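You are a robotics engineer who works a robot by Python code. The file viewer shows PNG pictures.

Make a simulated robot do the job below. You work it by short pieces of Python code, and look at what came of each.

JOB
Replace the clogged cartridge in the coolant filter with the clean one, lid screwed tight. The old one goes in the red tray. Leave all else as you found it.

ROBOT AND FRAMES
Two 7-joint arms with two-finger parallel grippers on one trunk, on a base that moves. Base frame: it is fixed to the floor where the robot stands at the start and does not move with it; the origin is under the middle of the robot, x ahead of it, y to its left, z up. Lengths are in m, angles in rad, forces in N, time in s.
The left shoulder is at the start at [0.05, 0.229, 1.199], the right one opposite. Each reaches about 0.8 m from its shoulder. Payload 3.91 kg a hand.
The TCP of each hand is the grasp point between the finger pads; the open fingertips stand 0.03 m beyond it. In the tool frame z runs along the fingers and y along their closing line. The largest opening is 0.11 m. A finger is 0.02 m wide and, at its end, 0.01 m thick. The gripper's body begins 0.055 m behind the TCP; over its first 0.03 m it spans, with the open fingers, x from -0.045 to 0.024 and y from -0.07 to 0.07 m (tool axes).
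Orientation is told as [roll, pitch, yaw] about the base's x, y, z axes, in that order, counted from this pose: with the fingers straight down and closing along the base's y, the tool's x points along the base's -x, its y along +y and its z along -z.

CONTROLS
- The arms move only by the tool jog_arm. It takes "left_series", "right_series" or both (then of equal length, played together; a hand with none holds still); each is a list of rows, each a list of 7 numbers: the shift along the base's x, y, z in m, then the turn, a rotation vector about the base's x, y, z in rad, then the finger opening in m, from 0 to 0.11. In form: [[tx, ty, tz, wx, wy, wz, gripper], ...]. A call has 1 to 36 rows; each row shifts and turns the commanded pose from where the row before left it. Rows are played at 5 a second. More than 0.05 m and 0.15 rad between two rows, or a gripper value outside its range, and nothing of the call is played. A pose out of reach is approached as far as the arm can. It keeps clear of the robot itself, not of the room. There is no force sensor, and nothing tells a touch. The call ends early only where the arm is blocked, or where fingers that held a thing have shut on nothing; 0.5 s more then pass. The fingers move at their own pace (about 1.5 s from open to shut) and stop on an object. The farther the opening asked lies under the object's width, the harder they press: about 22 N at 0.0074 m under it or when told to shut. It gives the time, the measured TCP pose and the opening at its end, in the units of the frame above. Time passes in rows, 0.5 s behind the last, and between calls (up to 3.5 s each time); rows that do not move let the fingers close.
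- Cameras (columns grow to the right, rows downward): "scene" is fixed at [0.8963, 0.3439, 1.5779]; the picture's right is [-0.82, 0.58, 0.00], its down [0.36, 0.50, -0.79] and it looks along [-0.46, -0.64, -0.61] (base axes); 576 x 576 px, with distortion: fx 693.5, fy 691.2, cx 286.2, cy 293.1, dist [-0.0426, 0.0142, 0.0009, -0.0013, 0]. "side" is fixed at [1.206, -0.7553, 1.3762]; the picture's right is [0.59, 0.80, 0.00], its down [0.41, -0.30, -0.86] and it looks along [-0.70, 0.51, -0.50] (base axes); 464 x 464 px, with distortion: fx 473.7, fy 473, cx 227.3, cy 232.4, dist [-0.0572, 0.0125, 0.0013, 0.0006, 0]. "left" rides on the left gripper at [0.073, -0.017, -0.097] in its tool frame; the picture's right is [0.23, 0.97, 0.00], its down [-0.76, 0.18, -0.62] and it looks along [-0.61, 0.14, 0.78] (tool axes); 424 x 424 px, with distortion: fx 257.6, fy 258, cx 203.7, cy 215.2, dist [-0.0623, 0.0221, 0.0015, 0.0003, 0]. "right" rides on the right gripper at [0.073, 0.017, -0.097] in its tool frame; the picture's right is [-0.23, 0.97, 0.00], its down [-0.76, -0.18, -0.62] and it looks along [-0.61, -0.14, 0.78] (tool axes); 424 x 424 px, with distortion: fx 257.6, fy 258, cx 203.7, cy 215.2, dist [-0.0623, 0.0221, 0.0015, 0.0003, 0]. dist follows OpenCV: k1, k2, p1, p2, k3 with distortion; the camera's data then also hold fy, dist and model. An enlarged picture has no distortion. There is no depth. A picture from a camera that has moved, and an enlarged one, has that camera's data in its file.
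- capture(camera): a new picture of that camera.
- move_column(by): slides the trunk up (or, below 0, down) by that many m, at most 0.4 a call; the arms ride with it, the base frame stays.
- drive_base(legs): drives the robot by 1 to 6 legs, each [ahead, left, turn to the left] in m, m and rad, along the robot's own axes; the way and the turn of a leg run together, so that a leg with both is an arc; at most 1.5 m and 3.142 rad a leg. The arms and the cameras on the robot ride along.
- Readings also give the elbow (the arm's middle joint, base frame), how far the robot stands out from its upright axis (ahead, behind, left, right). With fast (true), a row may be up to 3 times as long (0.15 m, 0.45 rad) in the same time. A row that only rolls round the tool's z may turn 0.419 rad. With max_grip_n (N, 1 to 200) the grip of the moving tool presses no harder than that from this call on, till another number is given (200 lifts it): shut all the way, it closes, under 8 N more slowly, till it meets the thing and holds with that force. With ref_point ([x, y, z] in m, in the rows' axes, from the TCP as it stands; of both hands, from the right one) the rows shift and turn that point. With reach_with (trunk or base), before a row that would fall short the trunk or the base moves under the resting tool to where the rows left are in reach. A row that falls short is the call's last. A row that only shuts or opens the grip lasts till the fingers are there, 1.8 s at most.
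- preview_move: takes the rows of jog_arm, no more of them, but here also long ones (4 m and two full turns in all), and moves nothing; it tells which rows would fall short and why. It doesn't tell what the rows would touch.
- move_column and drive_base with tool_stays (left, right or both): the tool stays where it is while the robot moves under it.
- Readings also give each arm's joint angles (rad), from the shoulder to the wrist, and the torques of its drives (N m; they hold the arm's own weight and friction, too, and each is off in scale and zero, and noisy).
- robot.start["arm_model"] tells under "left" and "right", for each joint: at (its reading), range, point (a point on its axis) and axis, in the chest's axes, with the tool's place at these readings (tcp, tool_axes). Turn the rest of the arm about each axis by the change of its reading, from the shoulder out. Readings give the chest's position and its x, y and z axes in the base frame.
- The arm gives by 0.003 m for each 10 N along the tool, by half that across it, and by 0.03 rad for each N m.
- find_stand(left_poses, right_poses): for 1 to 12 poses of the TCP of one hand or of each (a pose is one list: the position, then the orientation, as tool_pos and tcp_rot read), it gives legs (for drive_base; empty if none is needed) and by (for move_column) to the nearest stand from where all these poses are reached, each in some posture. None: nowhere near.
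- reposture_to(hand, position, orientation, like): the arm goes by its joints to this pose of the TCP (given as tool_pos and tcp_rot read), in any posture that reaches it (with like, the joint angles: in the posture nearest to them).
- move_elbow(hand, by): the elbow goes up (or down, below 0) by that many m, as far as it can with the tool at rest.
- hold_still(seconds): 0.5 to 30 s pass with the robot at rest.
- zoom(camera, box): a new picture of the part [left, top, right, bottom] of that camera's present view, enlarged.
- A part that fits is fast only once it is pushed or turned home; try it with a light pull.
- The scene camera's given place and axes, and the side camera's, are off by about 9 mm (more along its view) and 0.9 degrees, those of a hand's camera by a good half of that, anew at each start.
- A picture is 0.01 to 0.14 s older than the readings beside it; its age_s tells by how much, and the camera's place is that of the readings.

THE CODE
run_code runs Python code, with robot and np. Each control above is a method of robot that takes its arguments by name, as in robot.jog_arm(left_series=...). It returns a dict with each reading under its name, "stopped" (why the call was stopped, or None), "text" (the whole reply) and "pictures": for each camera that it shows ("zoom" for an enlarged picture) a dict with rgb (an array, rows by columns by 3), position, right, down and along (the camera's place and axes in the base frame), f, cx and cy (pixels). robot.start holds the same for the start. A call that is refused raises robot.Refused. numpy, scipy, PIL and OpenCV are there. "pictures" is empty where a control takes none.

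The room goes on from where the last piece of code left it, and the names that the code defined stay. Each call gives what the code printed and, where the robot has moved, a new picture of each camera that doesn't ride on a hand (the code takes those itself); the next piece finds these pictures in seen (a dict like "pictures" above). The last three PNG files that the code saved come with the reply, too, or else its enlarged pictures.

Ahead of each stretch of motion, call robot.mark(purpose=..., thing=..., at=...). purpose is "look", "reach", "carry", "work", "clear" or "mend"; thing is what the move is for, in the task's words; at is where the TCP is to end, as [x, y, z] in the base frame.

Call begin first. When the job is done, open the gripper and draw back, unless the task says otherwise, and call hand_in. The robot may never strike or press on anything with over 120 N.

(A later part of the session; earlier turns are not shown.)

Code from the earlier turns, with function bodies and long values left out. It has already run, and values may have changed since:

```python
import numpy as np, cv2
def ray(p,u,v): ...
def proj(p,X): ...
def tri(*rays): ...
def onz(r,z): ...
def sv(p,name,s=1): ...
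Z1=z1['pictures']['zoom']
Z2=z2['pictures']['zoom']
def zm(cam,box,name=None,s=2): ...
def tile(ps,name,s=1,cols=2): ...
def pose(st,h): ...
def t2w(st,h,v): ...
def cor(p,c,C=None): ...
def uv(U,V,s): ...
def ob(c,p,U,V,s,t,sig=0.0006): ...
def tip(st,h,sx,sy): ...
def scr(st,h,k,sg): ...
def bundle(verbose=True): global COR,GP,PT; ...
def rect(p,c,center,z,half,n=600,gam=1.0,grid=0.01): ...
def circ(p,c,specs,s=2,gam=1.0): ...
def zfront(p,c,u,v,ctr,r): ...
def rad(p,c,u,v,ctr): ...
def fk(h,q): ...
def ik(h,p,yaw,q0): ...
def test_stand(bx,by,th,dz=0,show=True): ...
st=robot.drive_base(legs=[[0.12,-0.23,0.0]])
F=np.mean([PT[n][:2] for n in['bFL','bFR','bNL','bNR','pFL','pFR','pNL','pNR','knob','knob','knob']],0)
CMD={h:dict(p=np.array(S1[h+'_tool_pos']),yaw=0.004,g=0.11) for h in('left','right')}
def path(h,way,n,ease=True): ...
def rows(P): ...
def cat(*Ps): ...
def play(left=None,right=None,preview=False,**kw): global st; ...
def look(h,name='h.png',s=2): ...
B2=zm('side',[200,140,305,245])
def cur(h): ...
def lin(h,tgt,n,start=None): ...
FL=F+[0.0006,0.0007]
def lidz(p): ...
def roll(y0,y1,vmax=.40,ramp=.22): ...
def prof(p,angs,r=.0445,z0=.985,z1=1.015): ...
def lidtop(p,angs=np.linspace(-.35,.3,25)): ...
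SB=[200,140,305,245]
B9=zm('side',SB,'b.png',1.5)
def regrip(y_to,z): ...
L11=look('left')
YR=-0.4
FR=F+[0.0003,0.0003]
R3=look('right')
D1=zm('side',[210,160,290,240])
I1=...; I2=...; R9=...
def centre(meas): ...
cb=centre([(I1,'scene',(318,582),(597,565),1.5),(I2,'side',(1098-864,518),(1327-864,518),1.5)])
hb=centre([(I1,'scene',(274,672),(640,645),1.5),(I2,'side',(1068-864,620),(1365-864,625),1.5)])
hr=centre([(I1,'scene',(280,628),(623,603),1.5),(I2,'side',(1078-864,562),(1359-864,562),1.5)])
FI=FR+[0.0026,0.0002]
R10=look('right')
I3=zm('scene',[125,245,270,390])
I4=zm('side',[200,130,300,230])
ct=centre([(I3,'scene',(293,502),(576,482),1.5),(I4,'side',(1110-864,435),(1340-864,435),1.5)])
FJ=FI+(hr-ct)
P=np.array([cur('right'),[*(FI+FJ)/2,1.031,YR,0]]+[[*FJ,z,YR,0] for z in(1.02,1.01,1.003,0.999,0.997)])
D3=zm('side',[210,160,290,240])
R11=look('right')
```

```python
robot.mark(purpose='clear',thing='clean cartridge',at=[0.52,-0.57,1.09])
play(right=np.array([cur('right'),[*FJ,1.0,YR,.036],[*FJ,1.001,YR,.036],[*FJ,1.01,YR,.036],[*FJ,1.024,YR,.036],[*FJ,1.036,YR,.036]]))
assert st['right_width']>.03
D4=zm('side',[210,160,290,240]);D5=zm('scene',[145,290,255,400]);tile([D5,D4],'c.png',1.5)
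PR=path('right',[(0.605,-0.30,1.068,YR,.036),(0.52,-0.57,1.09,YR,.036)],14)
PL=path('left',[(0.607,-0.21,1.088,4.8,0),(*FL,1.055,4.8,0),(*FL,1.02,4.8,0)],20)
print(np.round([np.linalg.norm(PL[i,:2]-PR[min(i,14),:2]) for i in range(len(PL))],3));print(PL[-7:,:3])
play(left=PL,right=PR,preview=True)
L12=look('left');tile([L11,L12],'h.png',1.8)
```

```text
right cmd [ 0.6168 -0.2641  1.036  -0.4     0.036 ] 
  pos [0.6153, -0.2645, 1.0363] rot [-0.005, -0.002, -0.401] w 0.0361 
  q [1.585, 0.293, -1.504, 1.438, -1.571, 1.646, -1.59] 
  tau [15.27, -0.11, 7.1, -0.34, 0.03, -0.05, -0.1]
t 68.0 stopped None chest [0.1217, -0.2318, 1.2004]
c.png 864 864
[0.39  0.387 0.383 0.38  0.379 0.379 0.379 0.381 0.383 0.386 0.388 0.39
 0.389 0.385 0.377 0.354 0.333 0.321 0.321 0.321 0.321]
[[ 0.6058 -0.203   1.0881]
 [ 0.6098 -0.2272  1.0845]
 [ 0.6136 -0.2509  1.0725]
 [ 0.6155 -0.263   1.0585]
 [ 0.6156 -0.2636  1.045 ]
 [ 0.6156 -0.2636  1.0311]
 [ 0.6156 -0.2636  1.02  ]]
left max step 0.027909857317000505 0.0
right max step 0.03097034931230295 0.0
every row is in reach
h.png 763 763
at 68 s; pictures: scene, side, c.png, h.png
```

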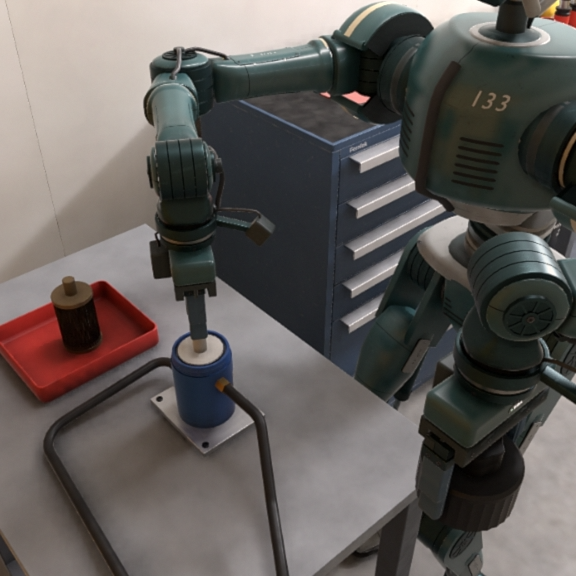

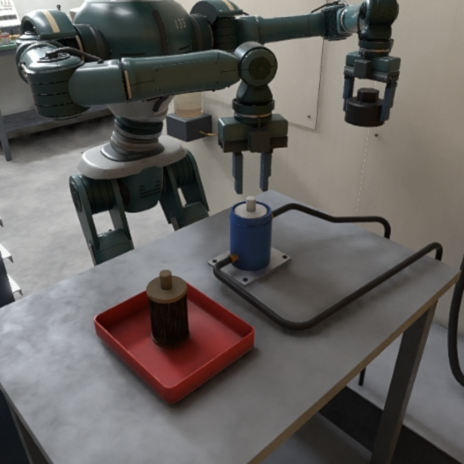

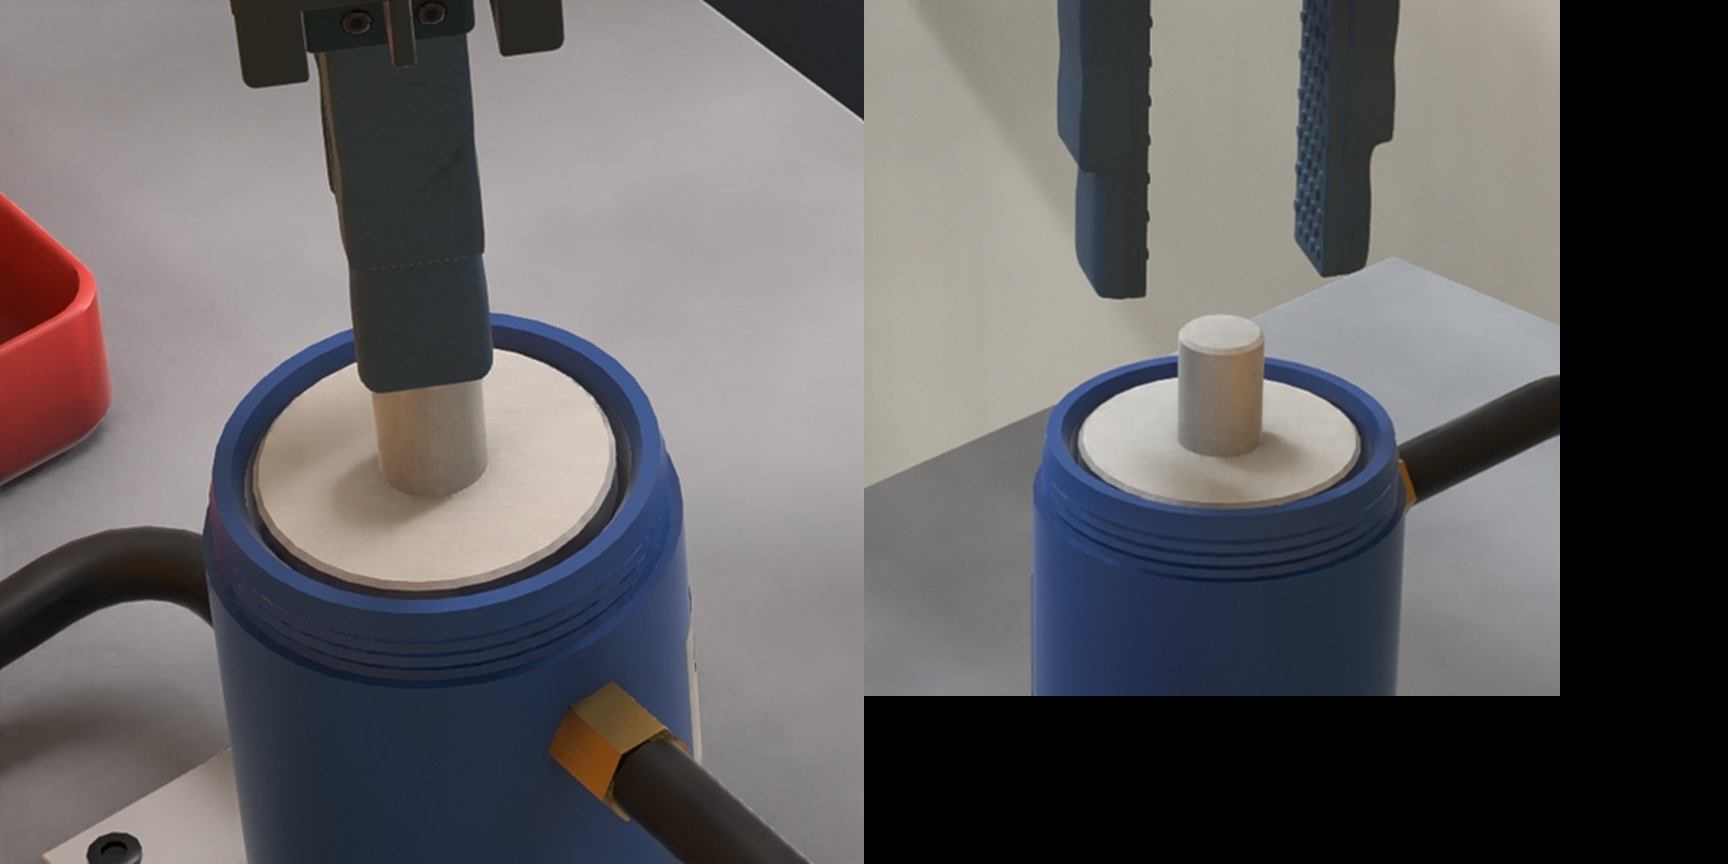

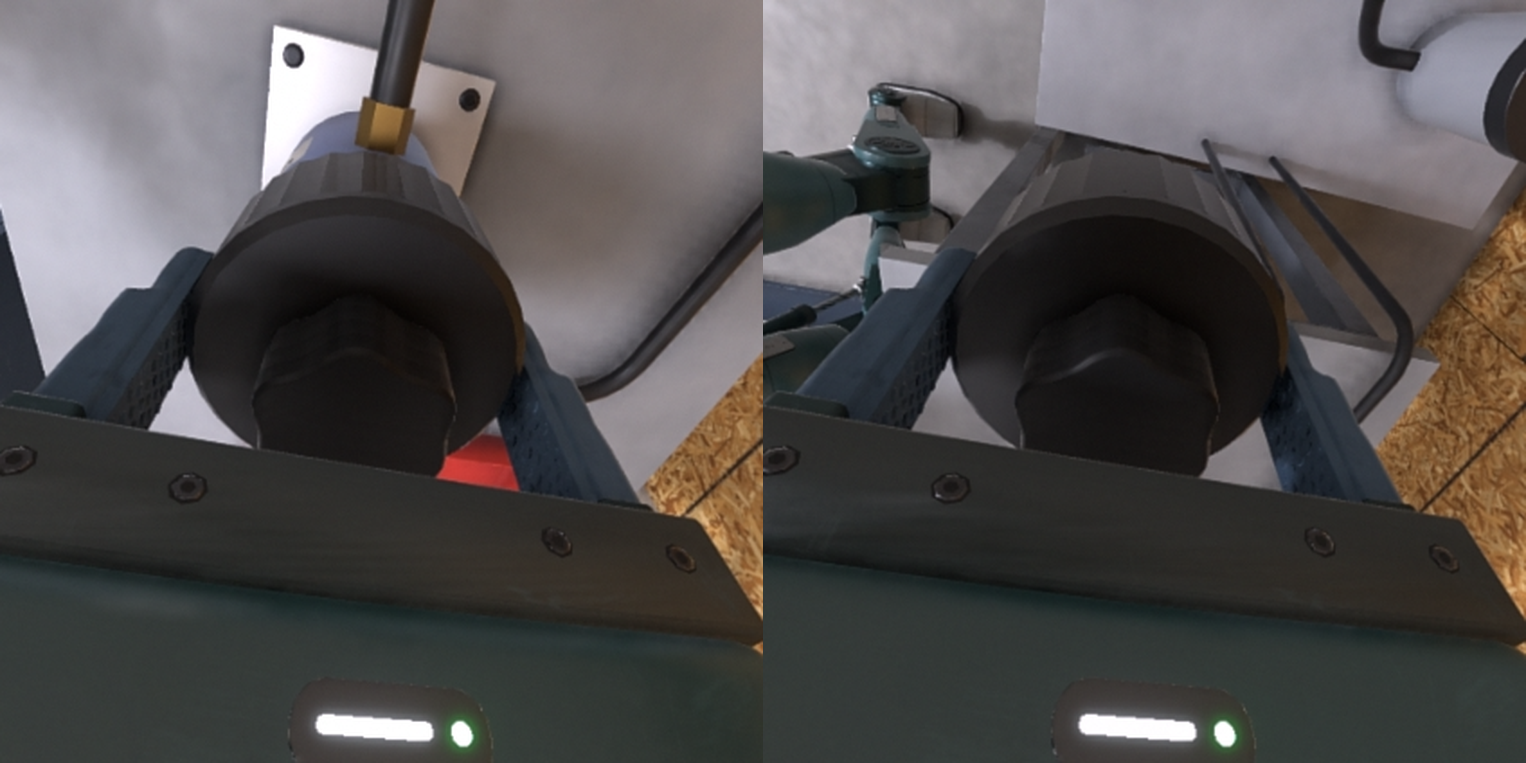

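```python
robot.mark(purpose='carry',thing='lid of the coolant filter',at=[*map(float,FL),1.005])
play(left=PL,right=PR)
J1=zm('scene',[140,280,260,400]);J2=zm('side',[208,160,293,245]);tile([J1,J2],'b.png',1.5)
```

```text
left cmd [ 0.6156 -0.2636  1.02    4.8     0.    ] 
  pos [0.6154, -0.2638, 1.0197] rot [0.0, -0.004, -1.487] w 0.0896 
  q [1.623, 0.087, -1.604, 1.267, -1.511, 1.555, 2.827] 
  tau [11.86, 0.17, 5.7, 0.0, 0.07, 0.11, 0.03]
right cmd [ 0.52  -0.57   1.09  -0.4    0.036] 
  pos [0.519, -0.571, 1.0905] rot [-0.003, -0.002, -0.401] w 0.0361 
  q [1.651, 1.255, -1.389, 1.96, -1.45, 1.801, -2.016] 
  tau [8.85, -0.4, 6.53, -0.66, -0.01, -0.08, -0.09]
t 72.5 stopped None chest [0.1211, -0.2317, 1.1967]
b.png 864 864
at 72 s; pictures: scene, side, b.png
```

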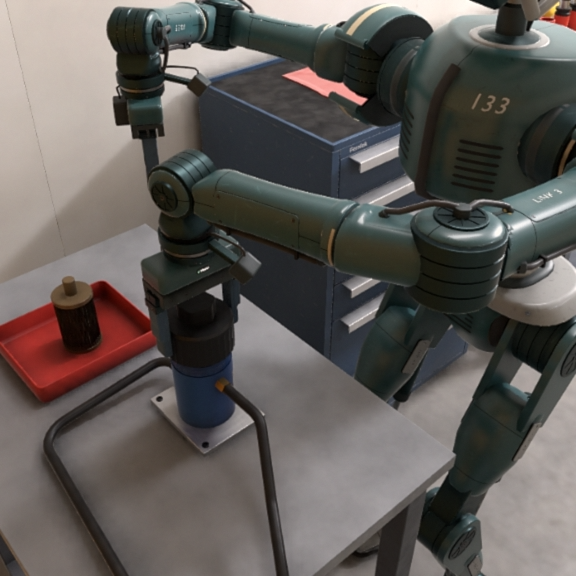

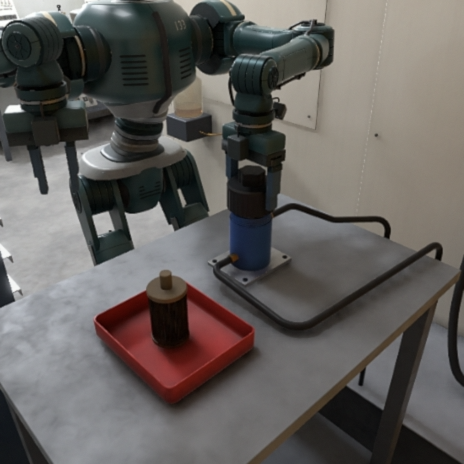

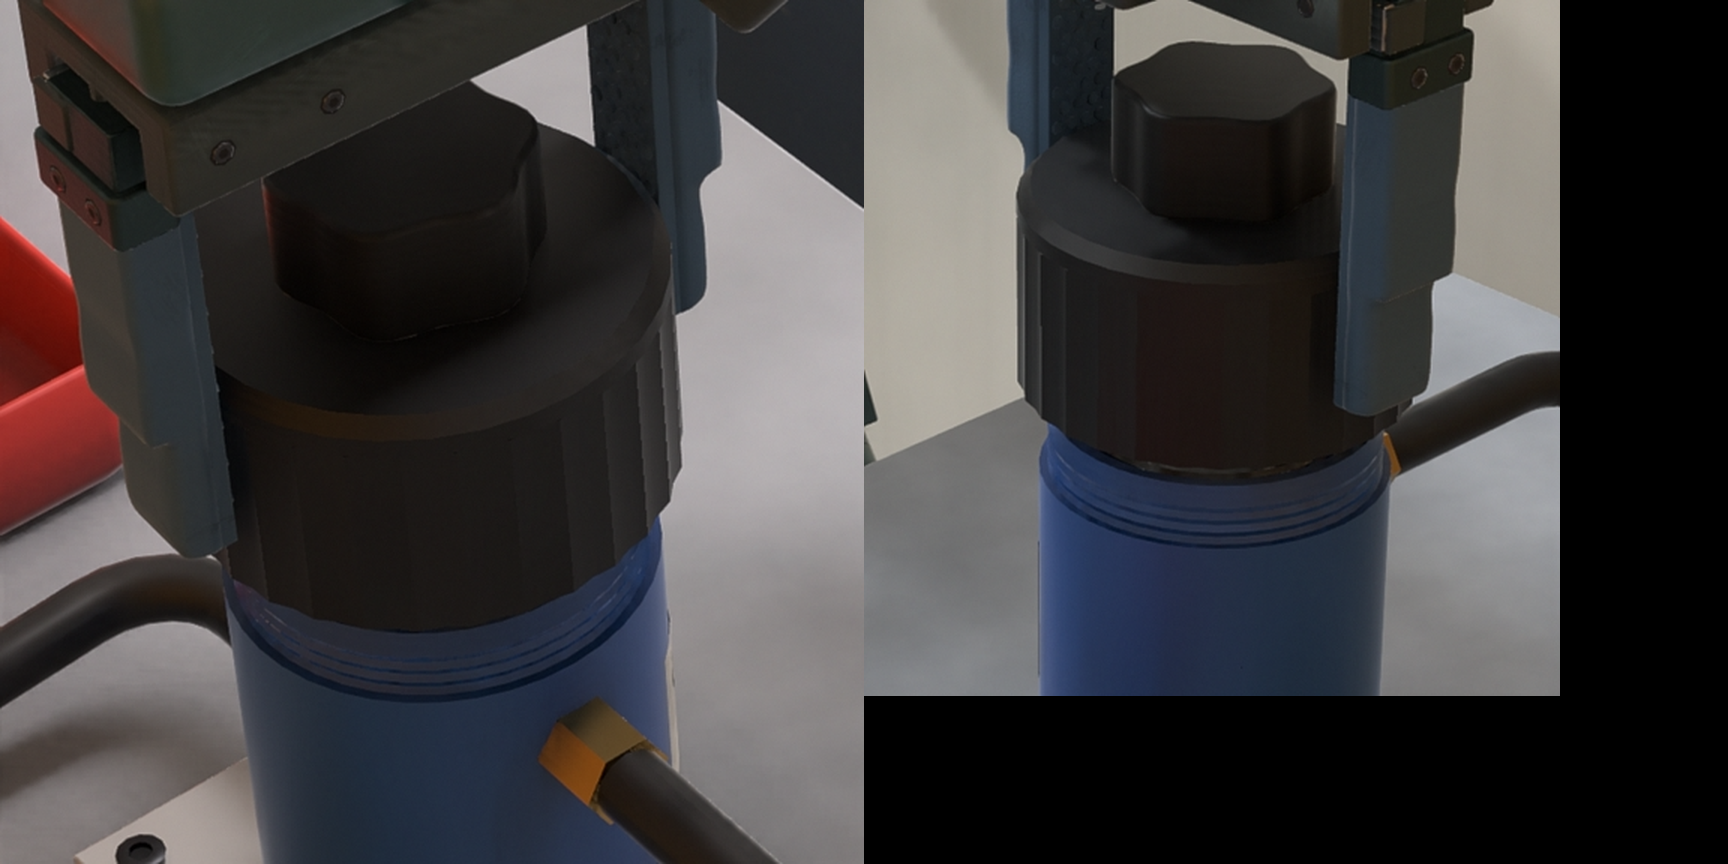

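```python
# silhouette distances from the axis now, and when the lid was on
a=[rad(J1,'scene',*uv(682,460,1.5),F),rad(Z1,'scene',366,222,F),rad(J2,'side',*uv(1017-864,370,1.5),F),rad(Z2,'side',135,195,F)];print(a,lidtop(J2,) )
e_scene=-(a[0]-a[1]);e_side=-(a[2]-a[3]);print('offset to picture right',e_scene,e_side)
N=[]
for c,p in(('scene',J1),('side',J2)):
    d=F-cor(p,c)['position'][:2];d/=np.linalg.norm(d);N.append([d[1],-d[0]])
off=np.linalg.solve(np.array(N),[e_scene,e_side]);print('lid offset',off)
assert np.linalg.norm(off)<.003
FP=FL-off*.8
play(left=np.array([cur('left')]+[[*FP,z,4.8,0] for z in(1.015,1.010,1.006,1.003)]))
B11=zm('side',SB);tile([B9,B11],'b.png',1.5);print(lidtop(B11))
L13=look('left');tile([L11,L13],'h.png',1.8)
```

```text
[np.float64(-0.04443786138568223), np.float64(-0.04477160309622258), np.float64(0.04460257110056065), np.float64(0.04449280237136627)] 1.0056
offset to picture right -0.0003337417105403473 -0.00010976872919438163
lid offset [ 0.0002 -0.0003]
left cmd [ 0.6154 -0.2634  1.003   4.8     0.    ] 
  pos [0.6143, -0.263, 1.0059] rot [-0.001, -0.004, -1.489] w 0.0896 
  q [1.602, 0.086, -1.618, 1.264, -1.527, 1.534, 2.824] 
  tau [9.44, -0.2, 4.27, -0.55, 0.0, -0.34, -0.04]
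t 73.4 stopped None chest [0.1209, -0.2314, 1.1961]
b.png 696 696
1.0064
h.png 763 763
at 73 s; pictures: scene, side, b.png, h.png
```

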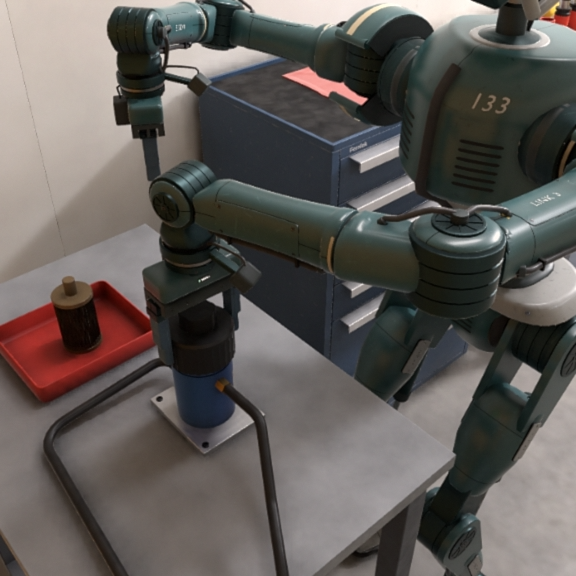

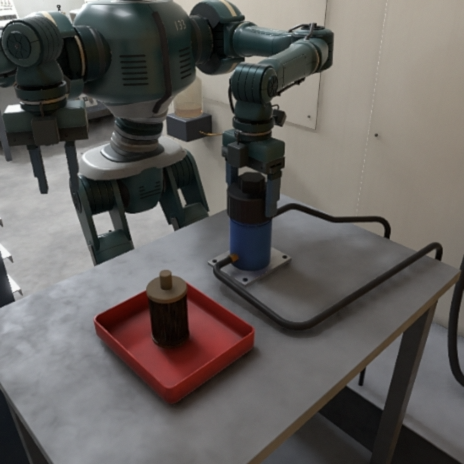

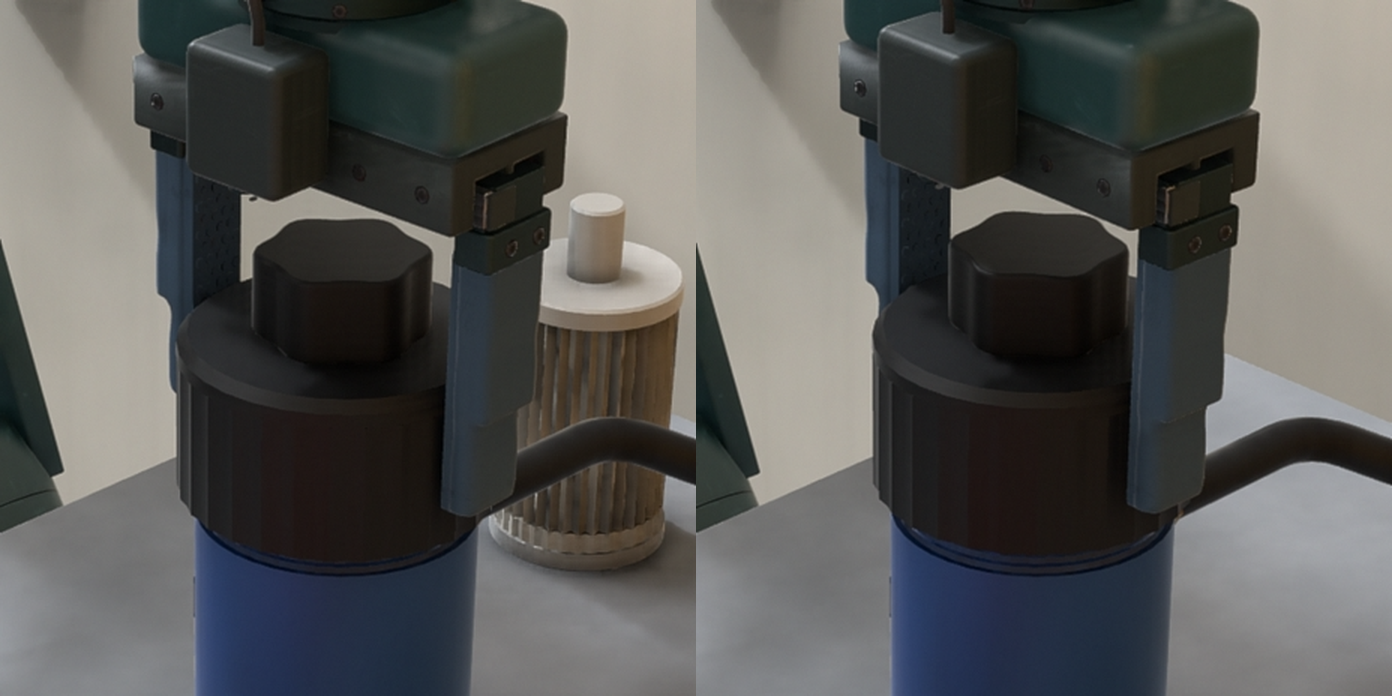

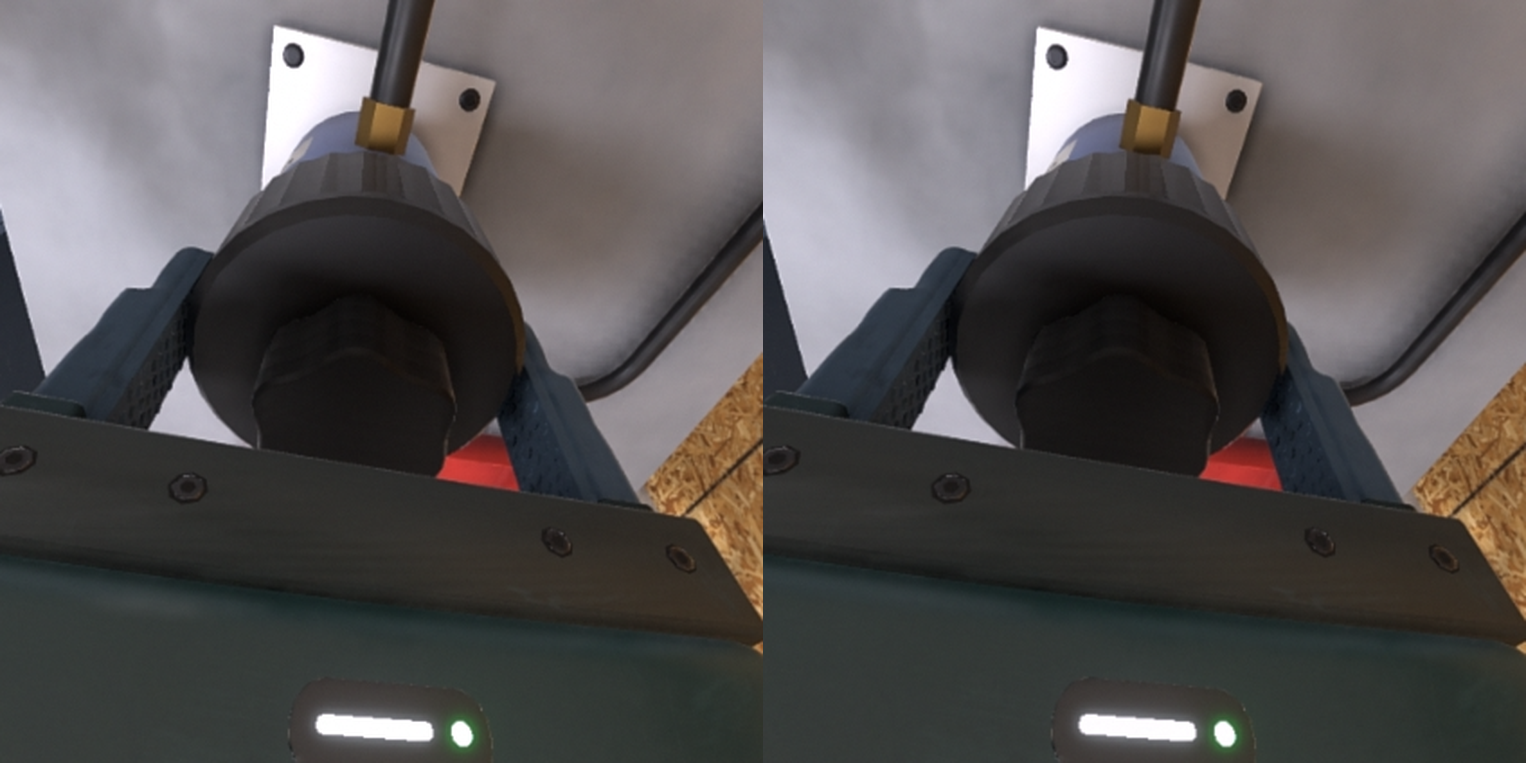

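```python
robot.mark(purpose='work',thing='lid of the coolant filter',at=[*map(float,FL),1.004])
ys=roll(4.8,-0.2,.38,.2);zs=np.interp(-ys,[-4.8,-1.5,0.2],[1.003,1.002,1.003])
play(left=np.array([[*FP,z,y,0] for y,z in zip(ys,zs)]))
B12=zm('side',SB);tile([B11,B12],'b.png',1.5);print(lidtop(B12),'expected',1.0064-5.0*.000477)
L14=look('left');tile([L13,L14],'h.png',1.8)
```

```text
left cmd [ 0.6154 -0.2634  1.003  -0.2     0.    ] 
  pos [0.6151, -0.2639, 1.0037] rot [-0.001, -0.004, -0.204] w 0.0896 
  q [1.576, 0.089, -1.587, 1.271, -1.564, 1.555, -2.166] 
  tau [10.99, 0.74, 4.78, -0.38, 0.04, 1.15, -0.05]
t 76.8 stopped None chest [0.1209, -0.2319, 1.196]
b.png 696 696
1.004 expected 1.0040149999999999
h.png 763 763
at 77 s; pictures: scene, side, b.png, h.png
```

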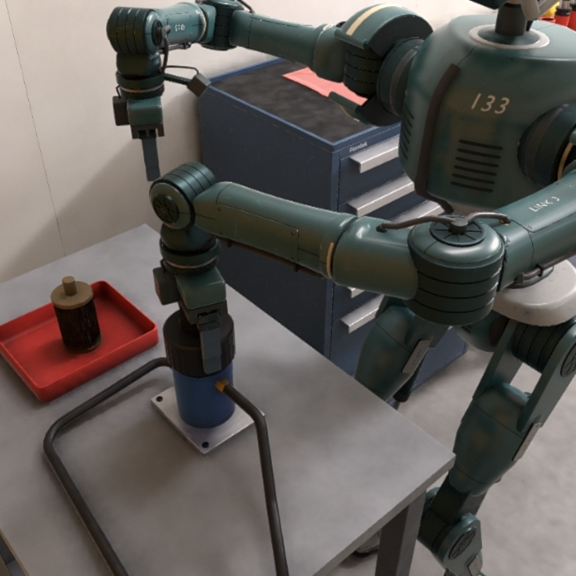

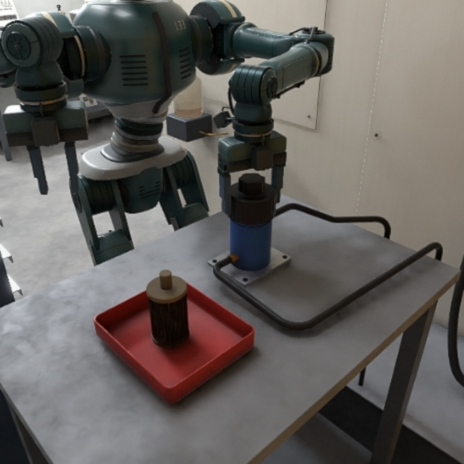

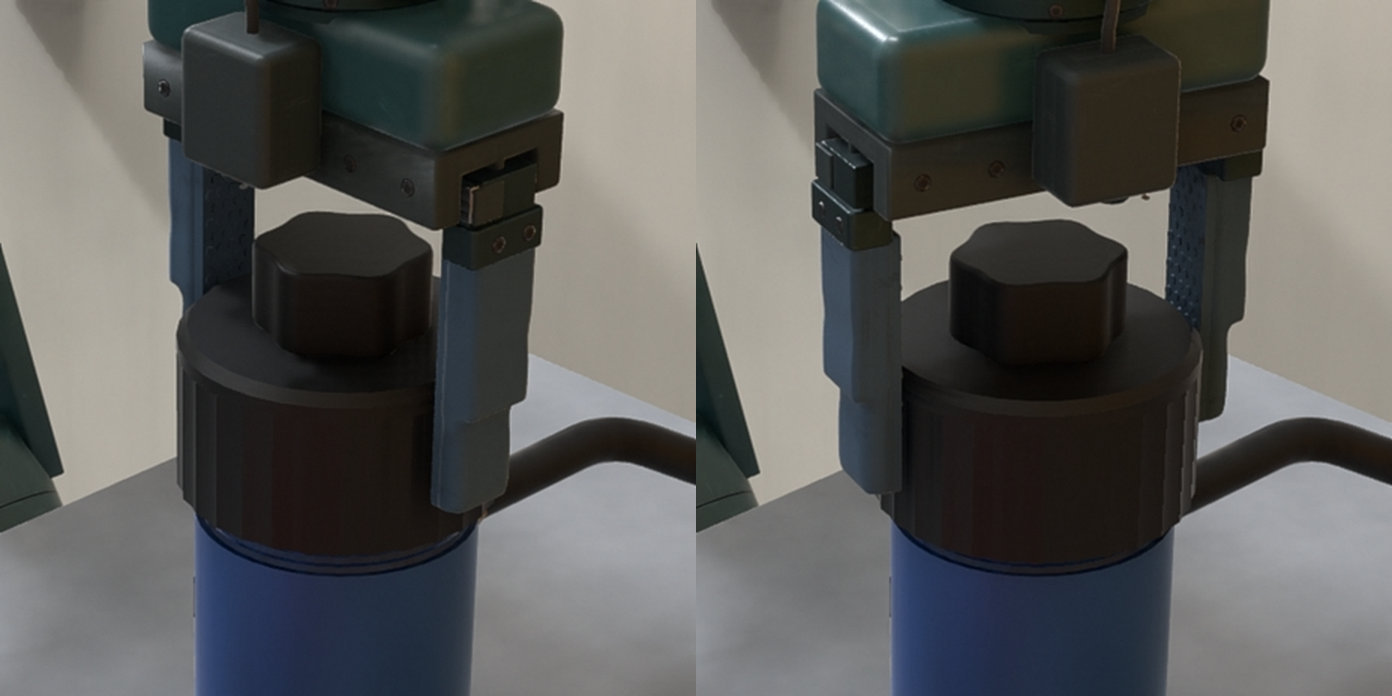

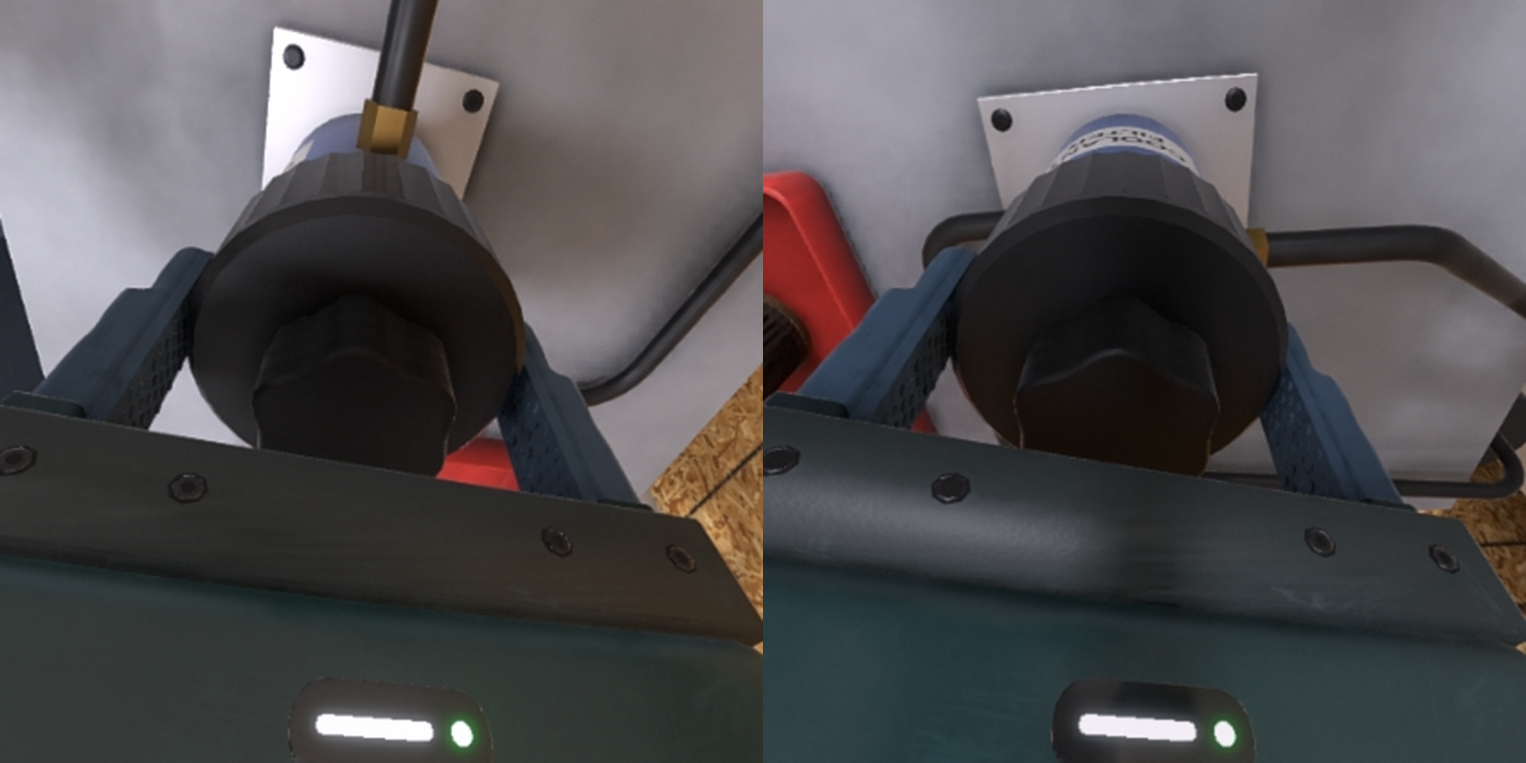

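```python
turned=5.0;z=1.0035
for k in range(2):
    regrip(4.6,z)
    robot.mark(purpose='work',thing='lid of the coolant filter',at=[*map(float,FL),z-.0023])
    ys=roll(4.6,-0.2,.38,.2)
    play(left=np.array([[*FL,z-(4.6-y)*.000477,y,0] for y in ys]))
    z=float(CMD['left']['p'][2]);turned+=4.8
    B13=zm('side',SB);h=lidtop(B13);print('lid',h,'expected',1.0064-turned*.000477)
    if abs(h-(1.0064-turned*.000477))>.0004 or st['stopped'] or abs(st['left_joint torques'][6])>.4: break
tile([B12,B13],'b.png',1.5)
```

```text
left cmd [ 0.6156 -0.2636  1.0035 -0.2     0.105 ] 
  pos [0.6152, -0.2637, 1.0038] rot [-0.001, -0.004, -0.204] w 0.1046 
  q [1.576, 0.087, -1.587, 1.267, -1.564, 1.557, -2.168] 
  tau [11.51, -0.43, 5.46, 0.44, 0.06, 0.0, 0.08]
t 77.6 stopped None chest [0.1208, -0.2314, 1.1961]
left cmd [ 0.6156 -0.2636  1.0035  4.6     0.    ] 
  pos [0.6148, -0.2638, 1.0043] rot [0.001, 0.002, -1.682] w 0.0896 
  q [1.595, 0.08, -1.623, 1.262, -1.534, 1.532, 2.637] 
  tau [11.27, -0.21, 5.22, -0.06, 0.03, 0.04, -0.02]
t 81.7 stopped None chest [0.1206, -0.2318, 1.198]
left cmd [ 0.6156 -0.2636  1.0012 -0.2     0.    ] 
  pos [0.6154, -0.2624, 1.0012] rot [0.001, 0.004, -0.201] w 0.0896 
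  q [1.569, 0.082, -1.593, 1.255, -1.564, 1.552, -2.173] 
  tau [10.07, -0.5, 4.39, 0.16, 0.02, 0.26, -0.05]
t 84.9 stopped None chest [0.1204, -0.2319, 1.198]
lid 1.0017 expected 1.0017254
left cmd [ 0.6156 -0.2636  1.0012 -0.2     0.105 ] 
  pos [0.6157, -0.2633, 1.0002] rot [0.001, 0.004, -0.202] w 0.1047 
  q [1.569, 0.082, -1.595, 1.257, -1.564, 1.55, -2.175] 
  tau [11.51, -0.22, 5.22, 0.34, 0.05, 0.02, 0.09]
t 85.6 stopped None chest [0.1206, -0.2318, 1.198]
left cmd [ 0.6156 -0.2636  1.0012  4.6     0.    ] 
  pos [0.6149, -0.2631, 1.0022] rot [0.0, 0.0, -1.683] w 0.0891 
  q [1.576, 0.084, -1.613, 1.26, -1.553, 1.534, 2.632] 
  tau [11.65, -0.29, 5.64, -0.25, -0.29, -0.7, 0.04]
t 89.6 stopped None chest [0.121, -0.2312, 1.2009]
left cmd [ 0.6156 -0.2636  0.9989 -0.2     0.    ] 
  pos [0.6142, -0.2636, 0.9994] rot [0.001, 0.002, -0.206] w 0.089 
  q [1.56, 0.084, -1.599, 1.26, -1.569, 1.541, -2.175] 
  tau [11.41, -0.04, 5.57, -0.77, -0.34, -0.55, -0.02]
t 92.8 stopped None chest [0.121, -0.2312, 1.2009]
lid 0.9994 expected 0.9994358
b.png 696 696
at 93 s; pictures: scene, side, b.png
```

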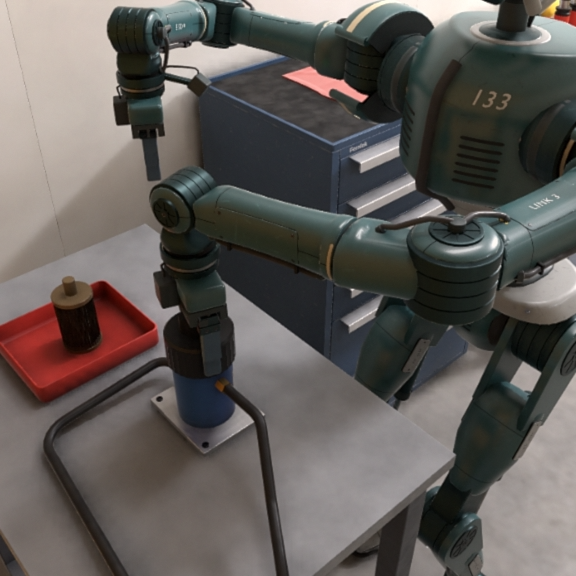

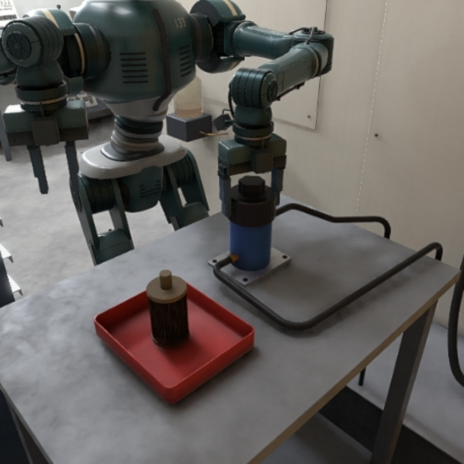

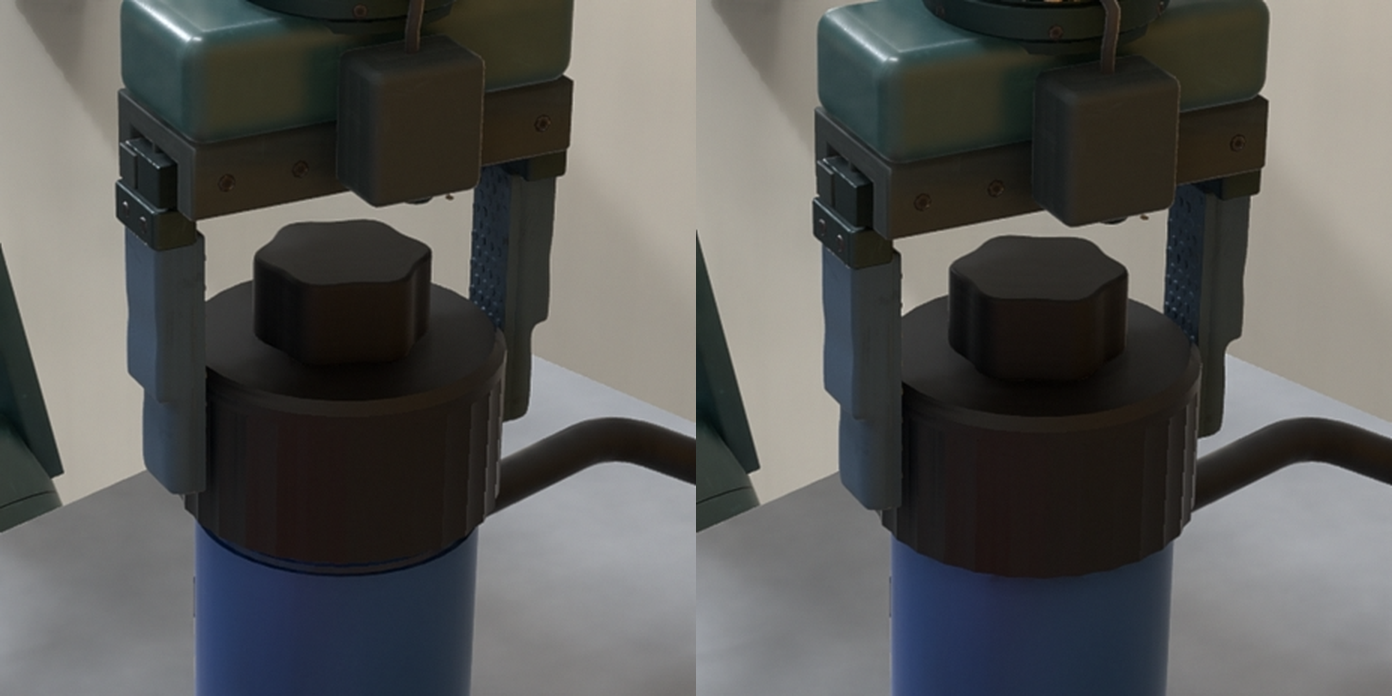

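```python
regrip(4.4,z);L15=look('left')
robot.mark(purpose='work',thing='lid of the coolant filter',at=[*map(float,FL),z-.002])
ys=roll(4.4,0.42,.38,.2)
play(left=np.array([[*FL,z-(4.4-y)*.000477,y,0] for y in ys]))
B14=zm('side',SB);print(lidtop(B14),lidz(B14),lidz(B2));tile([B2,B14],'b.png',1.5)
L16=look('left');tile([L15,L16],'h.png',1.8)
```

```text
left cmd [ 0.6156 -0.2636  0.9989 -0.2     0.105 ] 
  pos [0.615, -0.2622, 0.9981] rot [-0.001, 0.0, -0.2] w 0.1052 
  q [1.562, 0.084, -1.599, 1.258, -1.571, 1.539, -2.173] 
  tau [11.19, -0.26, 5.34, 0.46, 0.05, 0.04, 0.05]
t 93.8 stopped None chest [0.1213, -0.2314, 1.2009]
left cmd [ 0.6156 -0.2636  0.9989  4.4     0.    ] 
  pos [0.6146, -0.2632, 0.9992] rot [-0.003, -0.001, -1.882] w 0.0895 
  q [1.576, 0.082, -1.621, 1.258, -1.548, 1.527, 2.429] 
  tau [11.46, -0.36, 5.07, 0.19, -0.1, 0.0, 0.1]
t 97.9 stopped None chest [0.1213, -0.2314, 1.2005]
left cmd [ 0.6156 -0.2636  0.997   0.42    0.    ] 
  pos [0.6151, -0.2624, 0.9971] rot [-0.004, 0.001, 0.425] w 0.0895 
  q [1.562, 0.087, -1.606, 1.265, -1.569, 1.531, -1.543] 
  tau [11.42, -0.36, 5.04, -0.18, -0.21, 0.21, -0.11]
t 100.7 stopped None chest [0.1212, -0.2315, 1.2005]
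0.9976 0.95346 0.95329
b.png 696 696
h.png 763 763
at 101 s; pictures: scene, side, b.png, h.png
```

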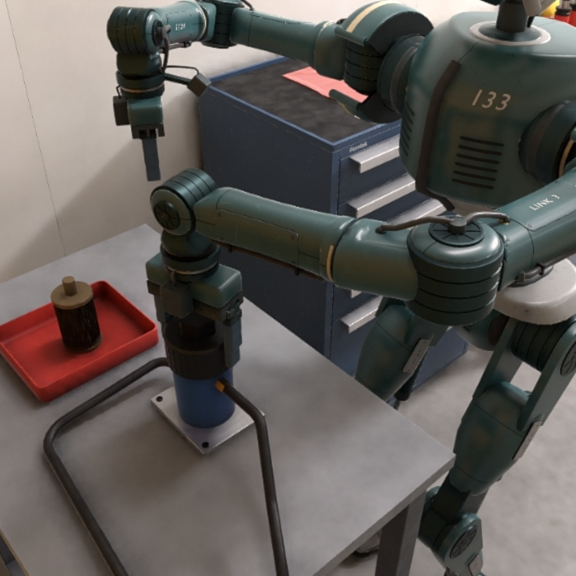

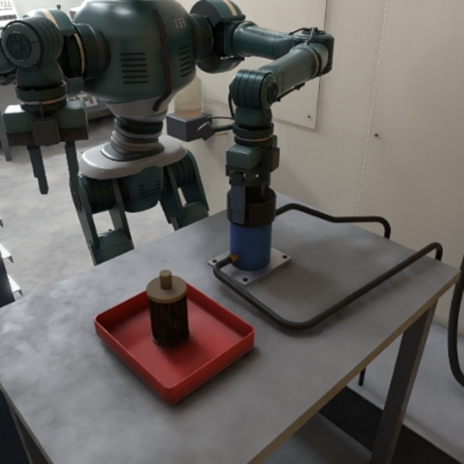

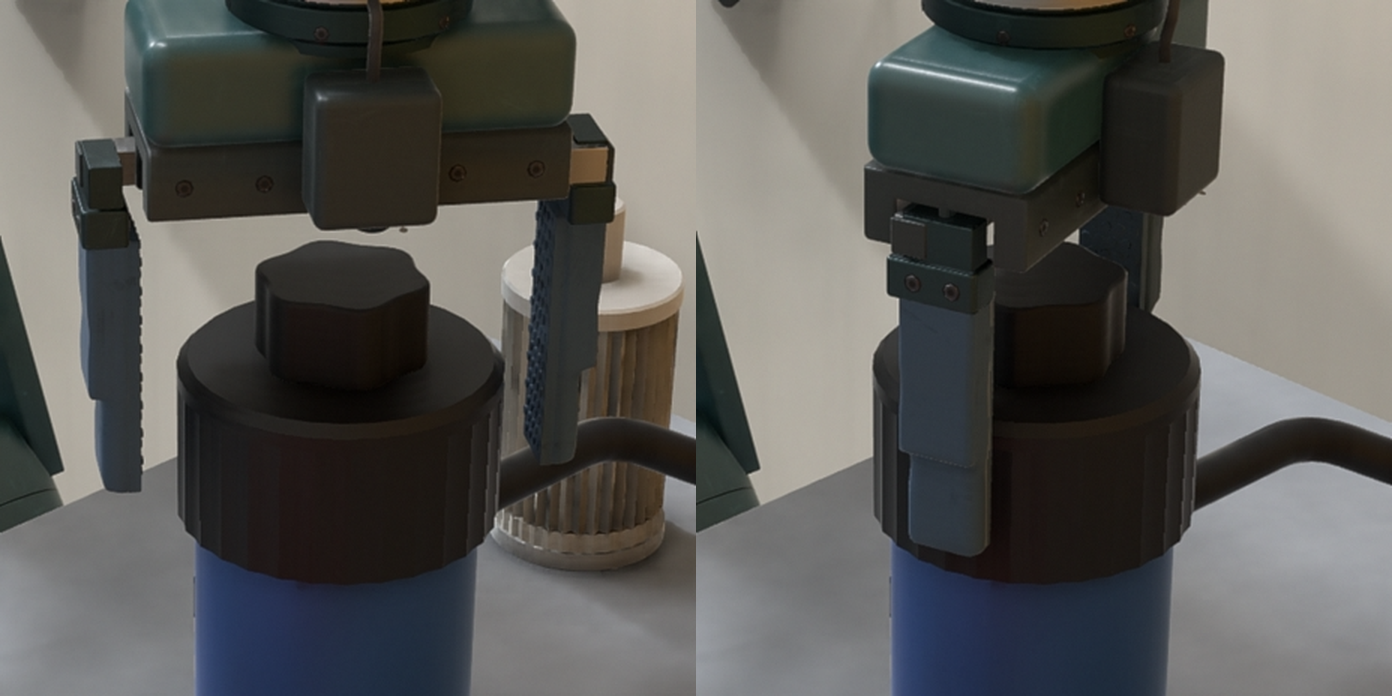

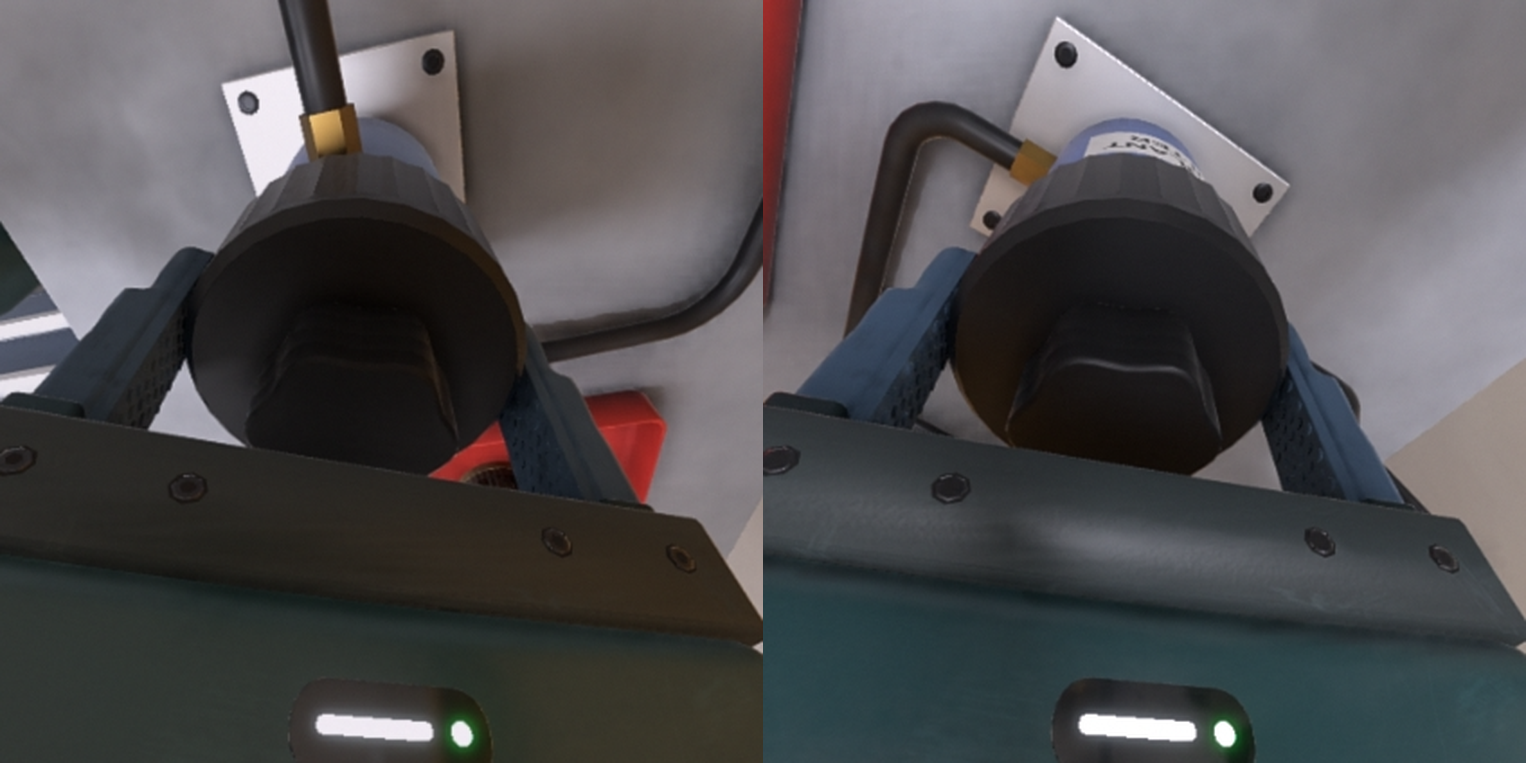

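```python
zt=0.9969
play(left=np.array([cur('left')]+[[*FL,zt,y,0] for y in(.31,.22,.15,.10)]))
B15=zm('side',SB);print(lidtop(B15),lidz(B15));tile([B2,B15],'b.png',1.5)
L17=look('left');tile([L16,L17],'h.png',1.8)
```

```text
left cmd [ 0.6156 -0.2636  0.9969  0.1     0.    ] 
  pos [0.6152, -0.2624, 0.997] rot [-0.002, 0.003, 0.133] w 0.0896 
  q [1.56, 0.087, -1.604, 1.262, -1.566, 1.531, -1.84] 
  tau [11.69, 0.63, 5.05, 1.04, -0.51, 0.28, -0.81]
t 101.8 stopped None chest [0.1209, -0.2316, 1.2005]
0.9974 0.95329
b.png 696 696
h.png 763 763
at 102 s; pictures: scene, side, b.png, h.png
```

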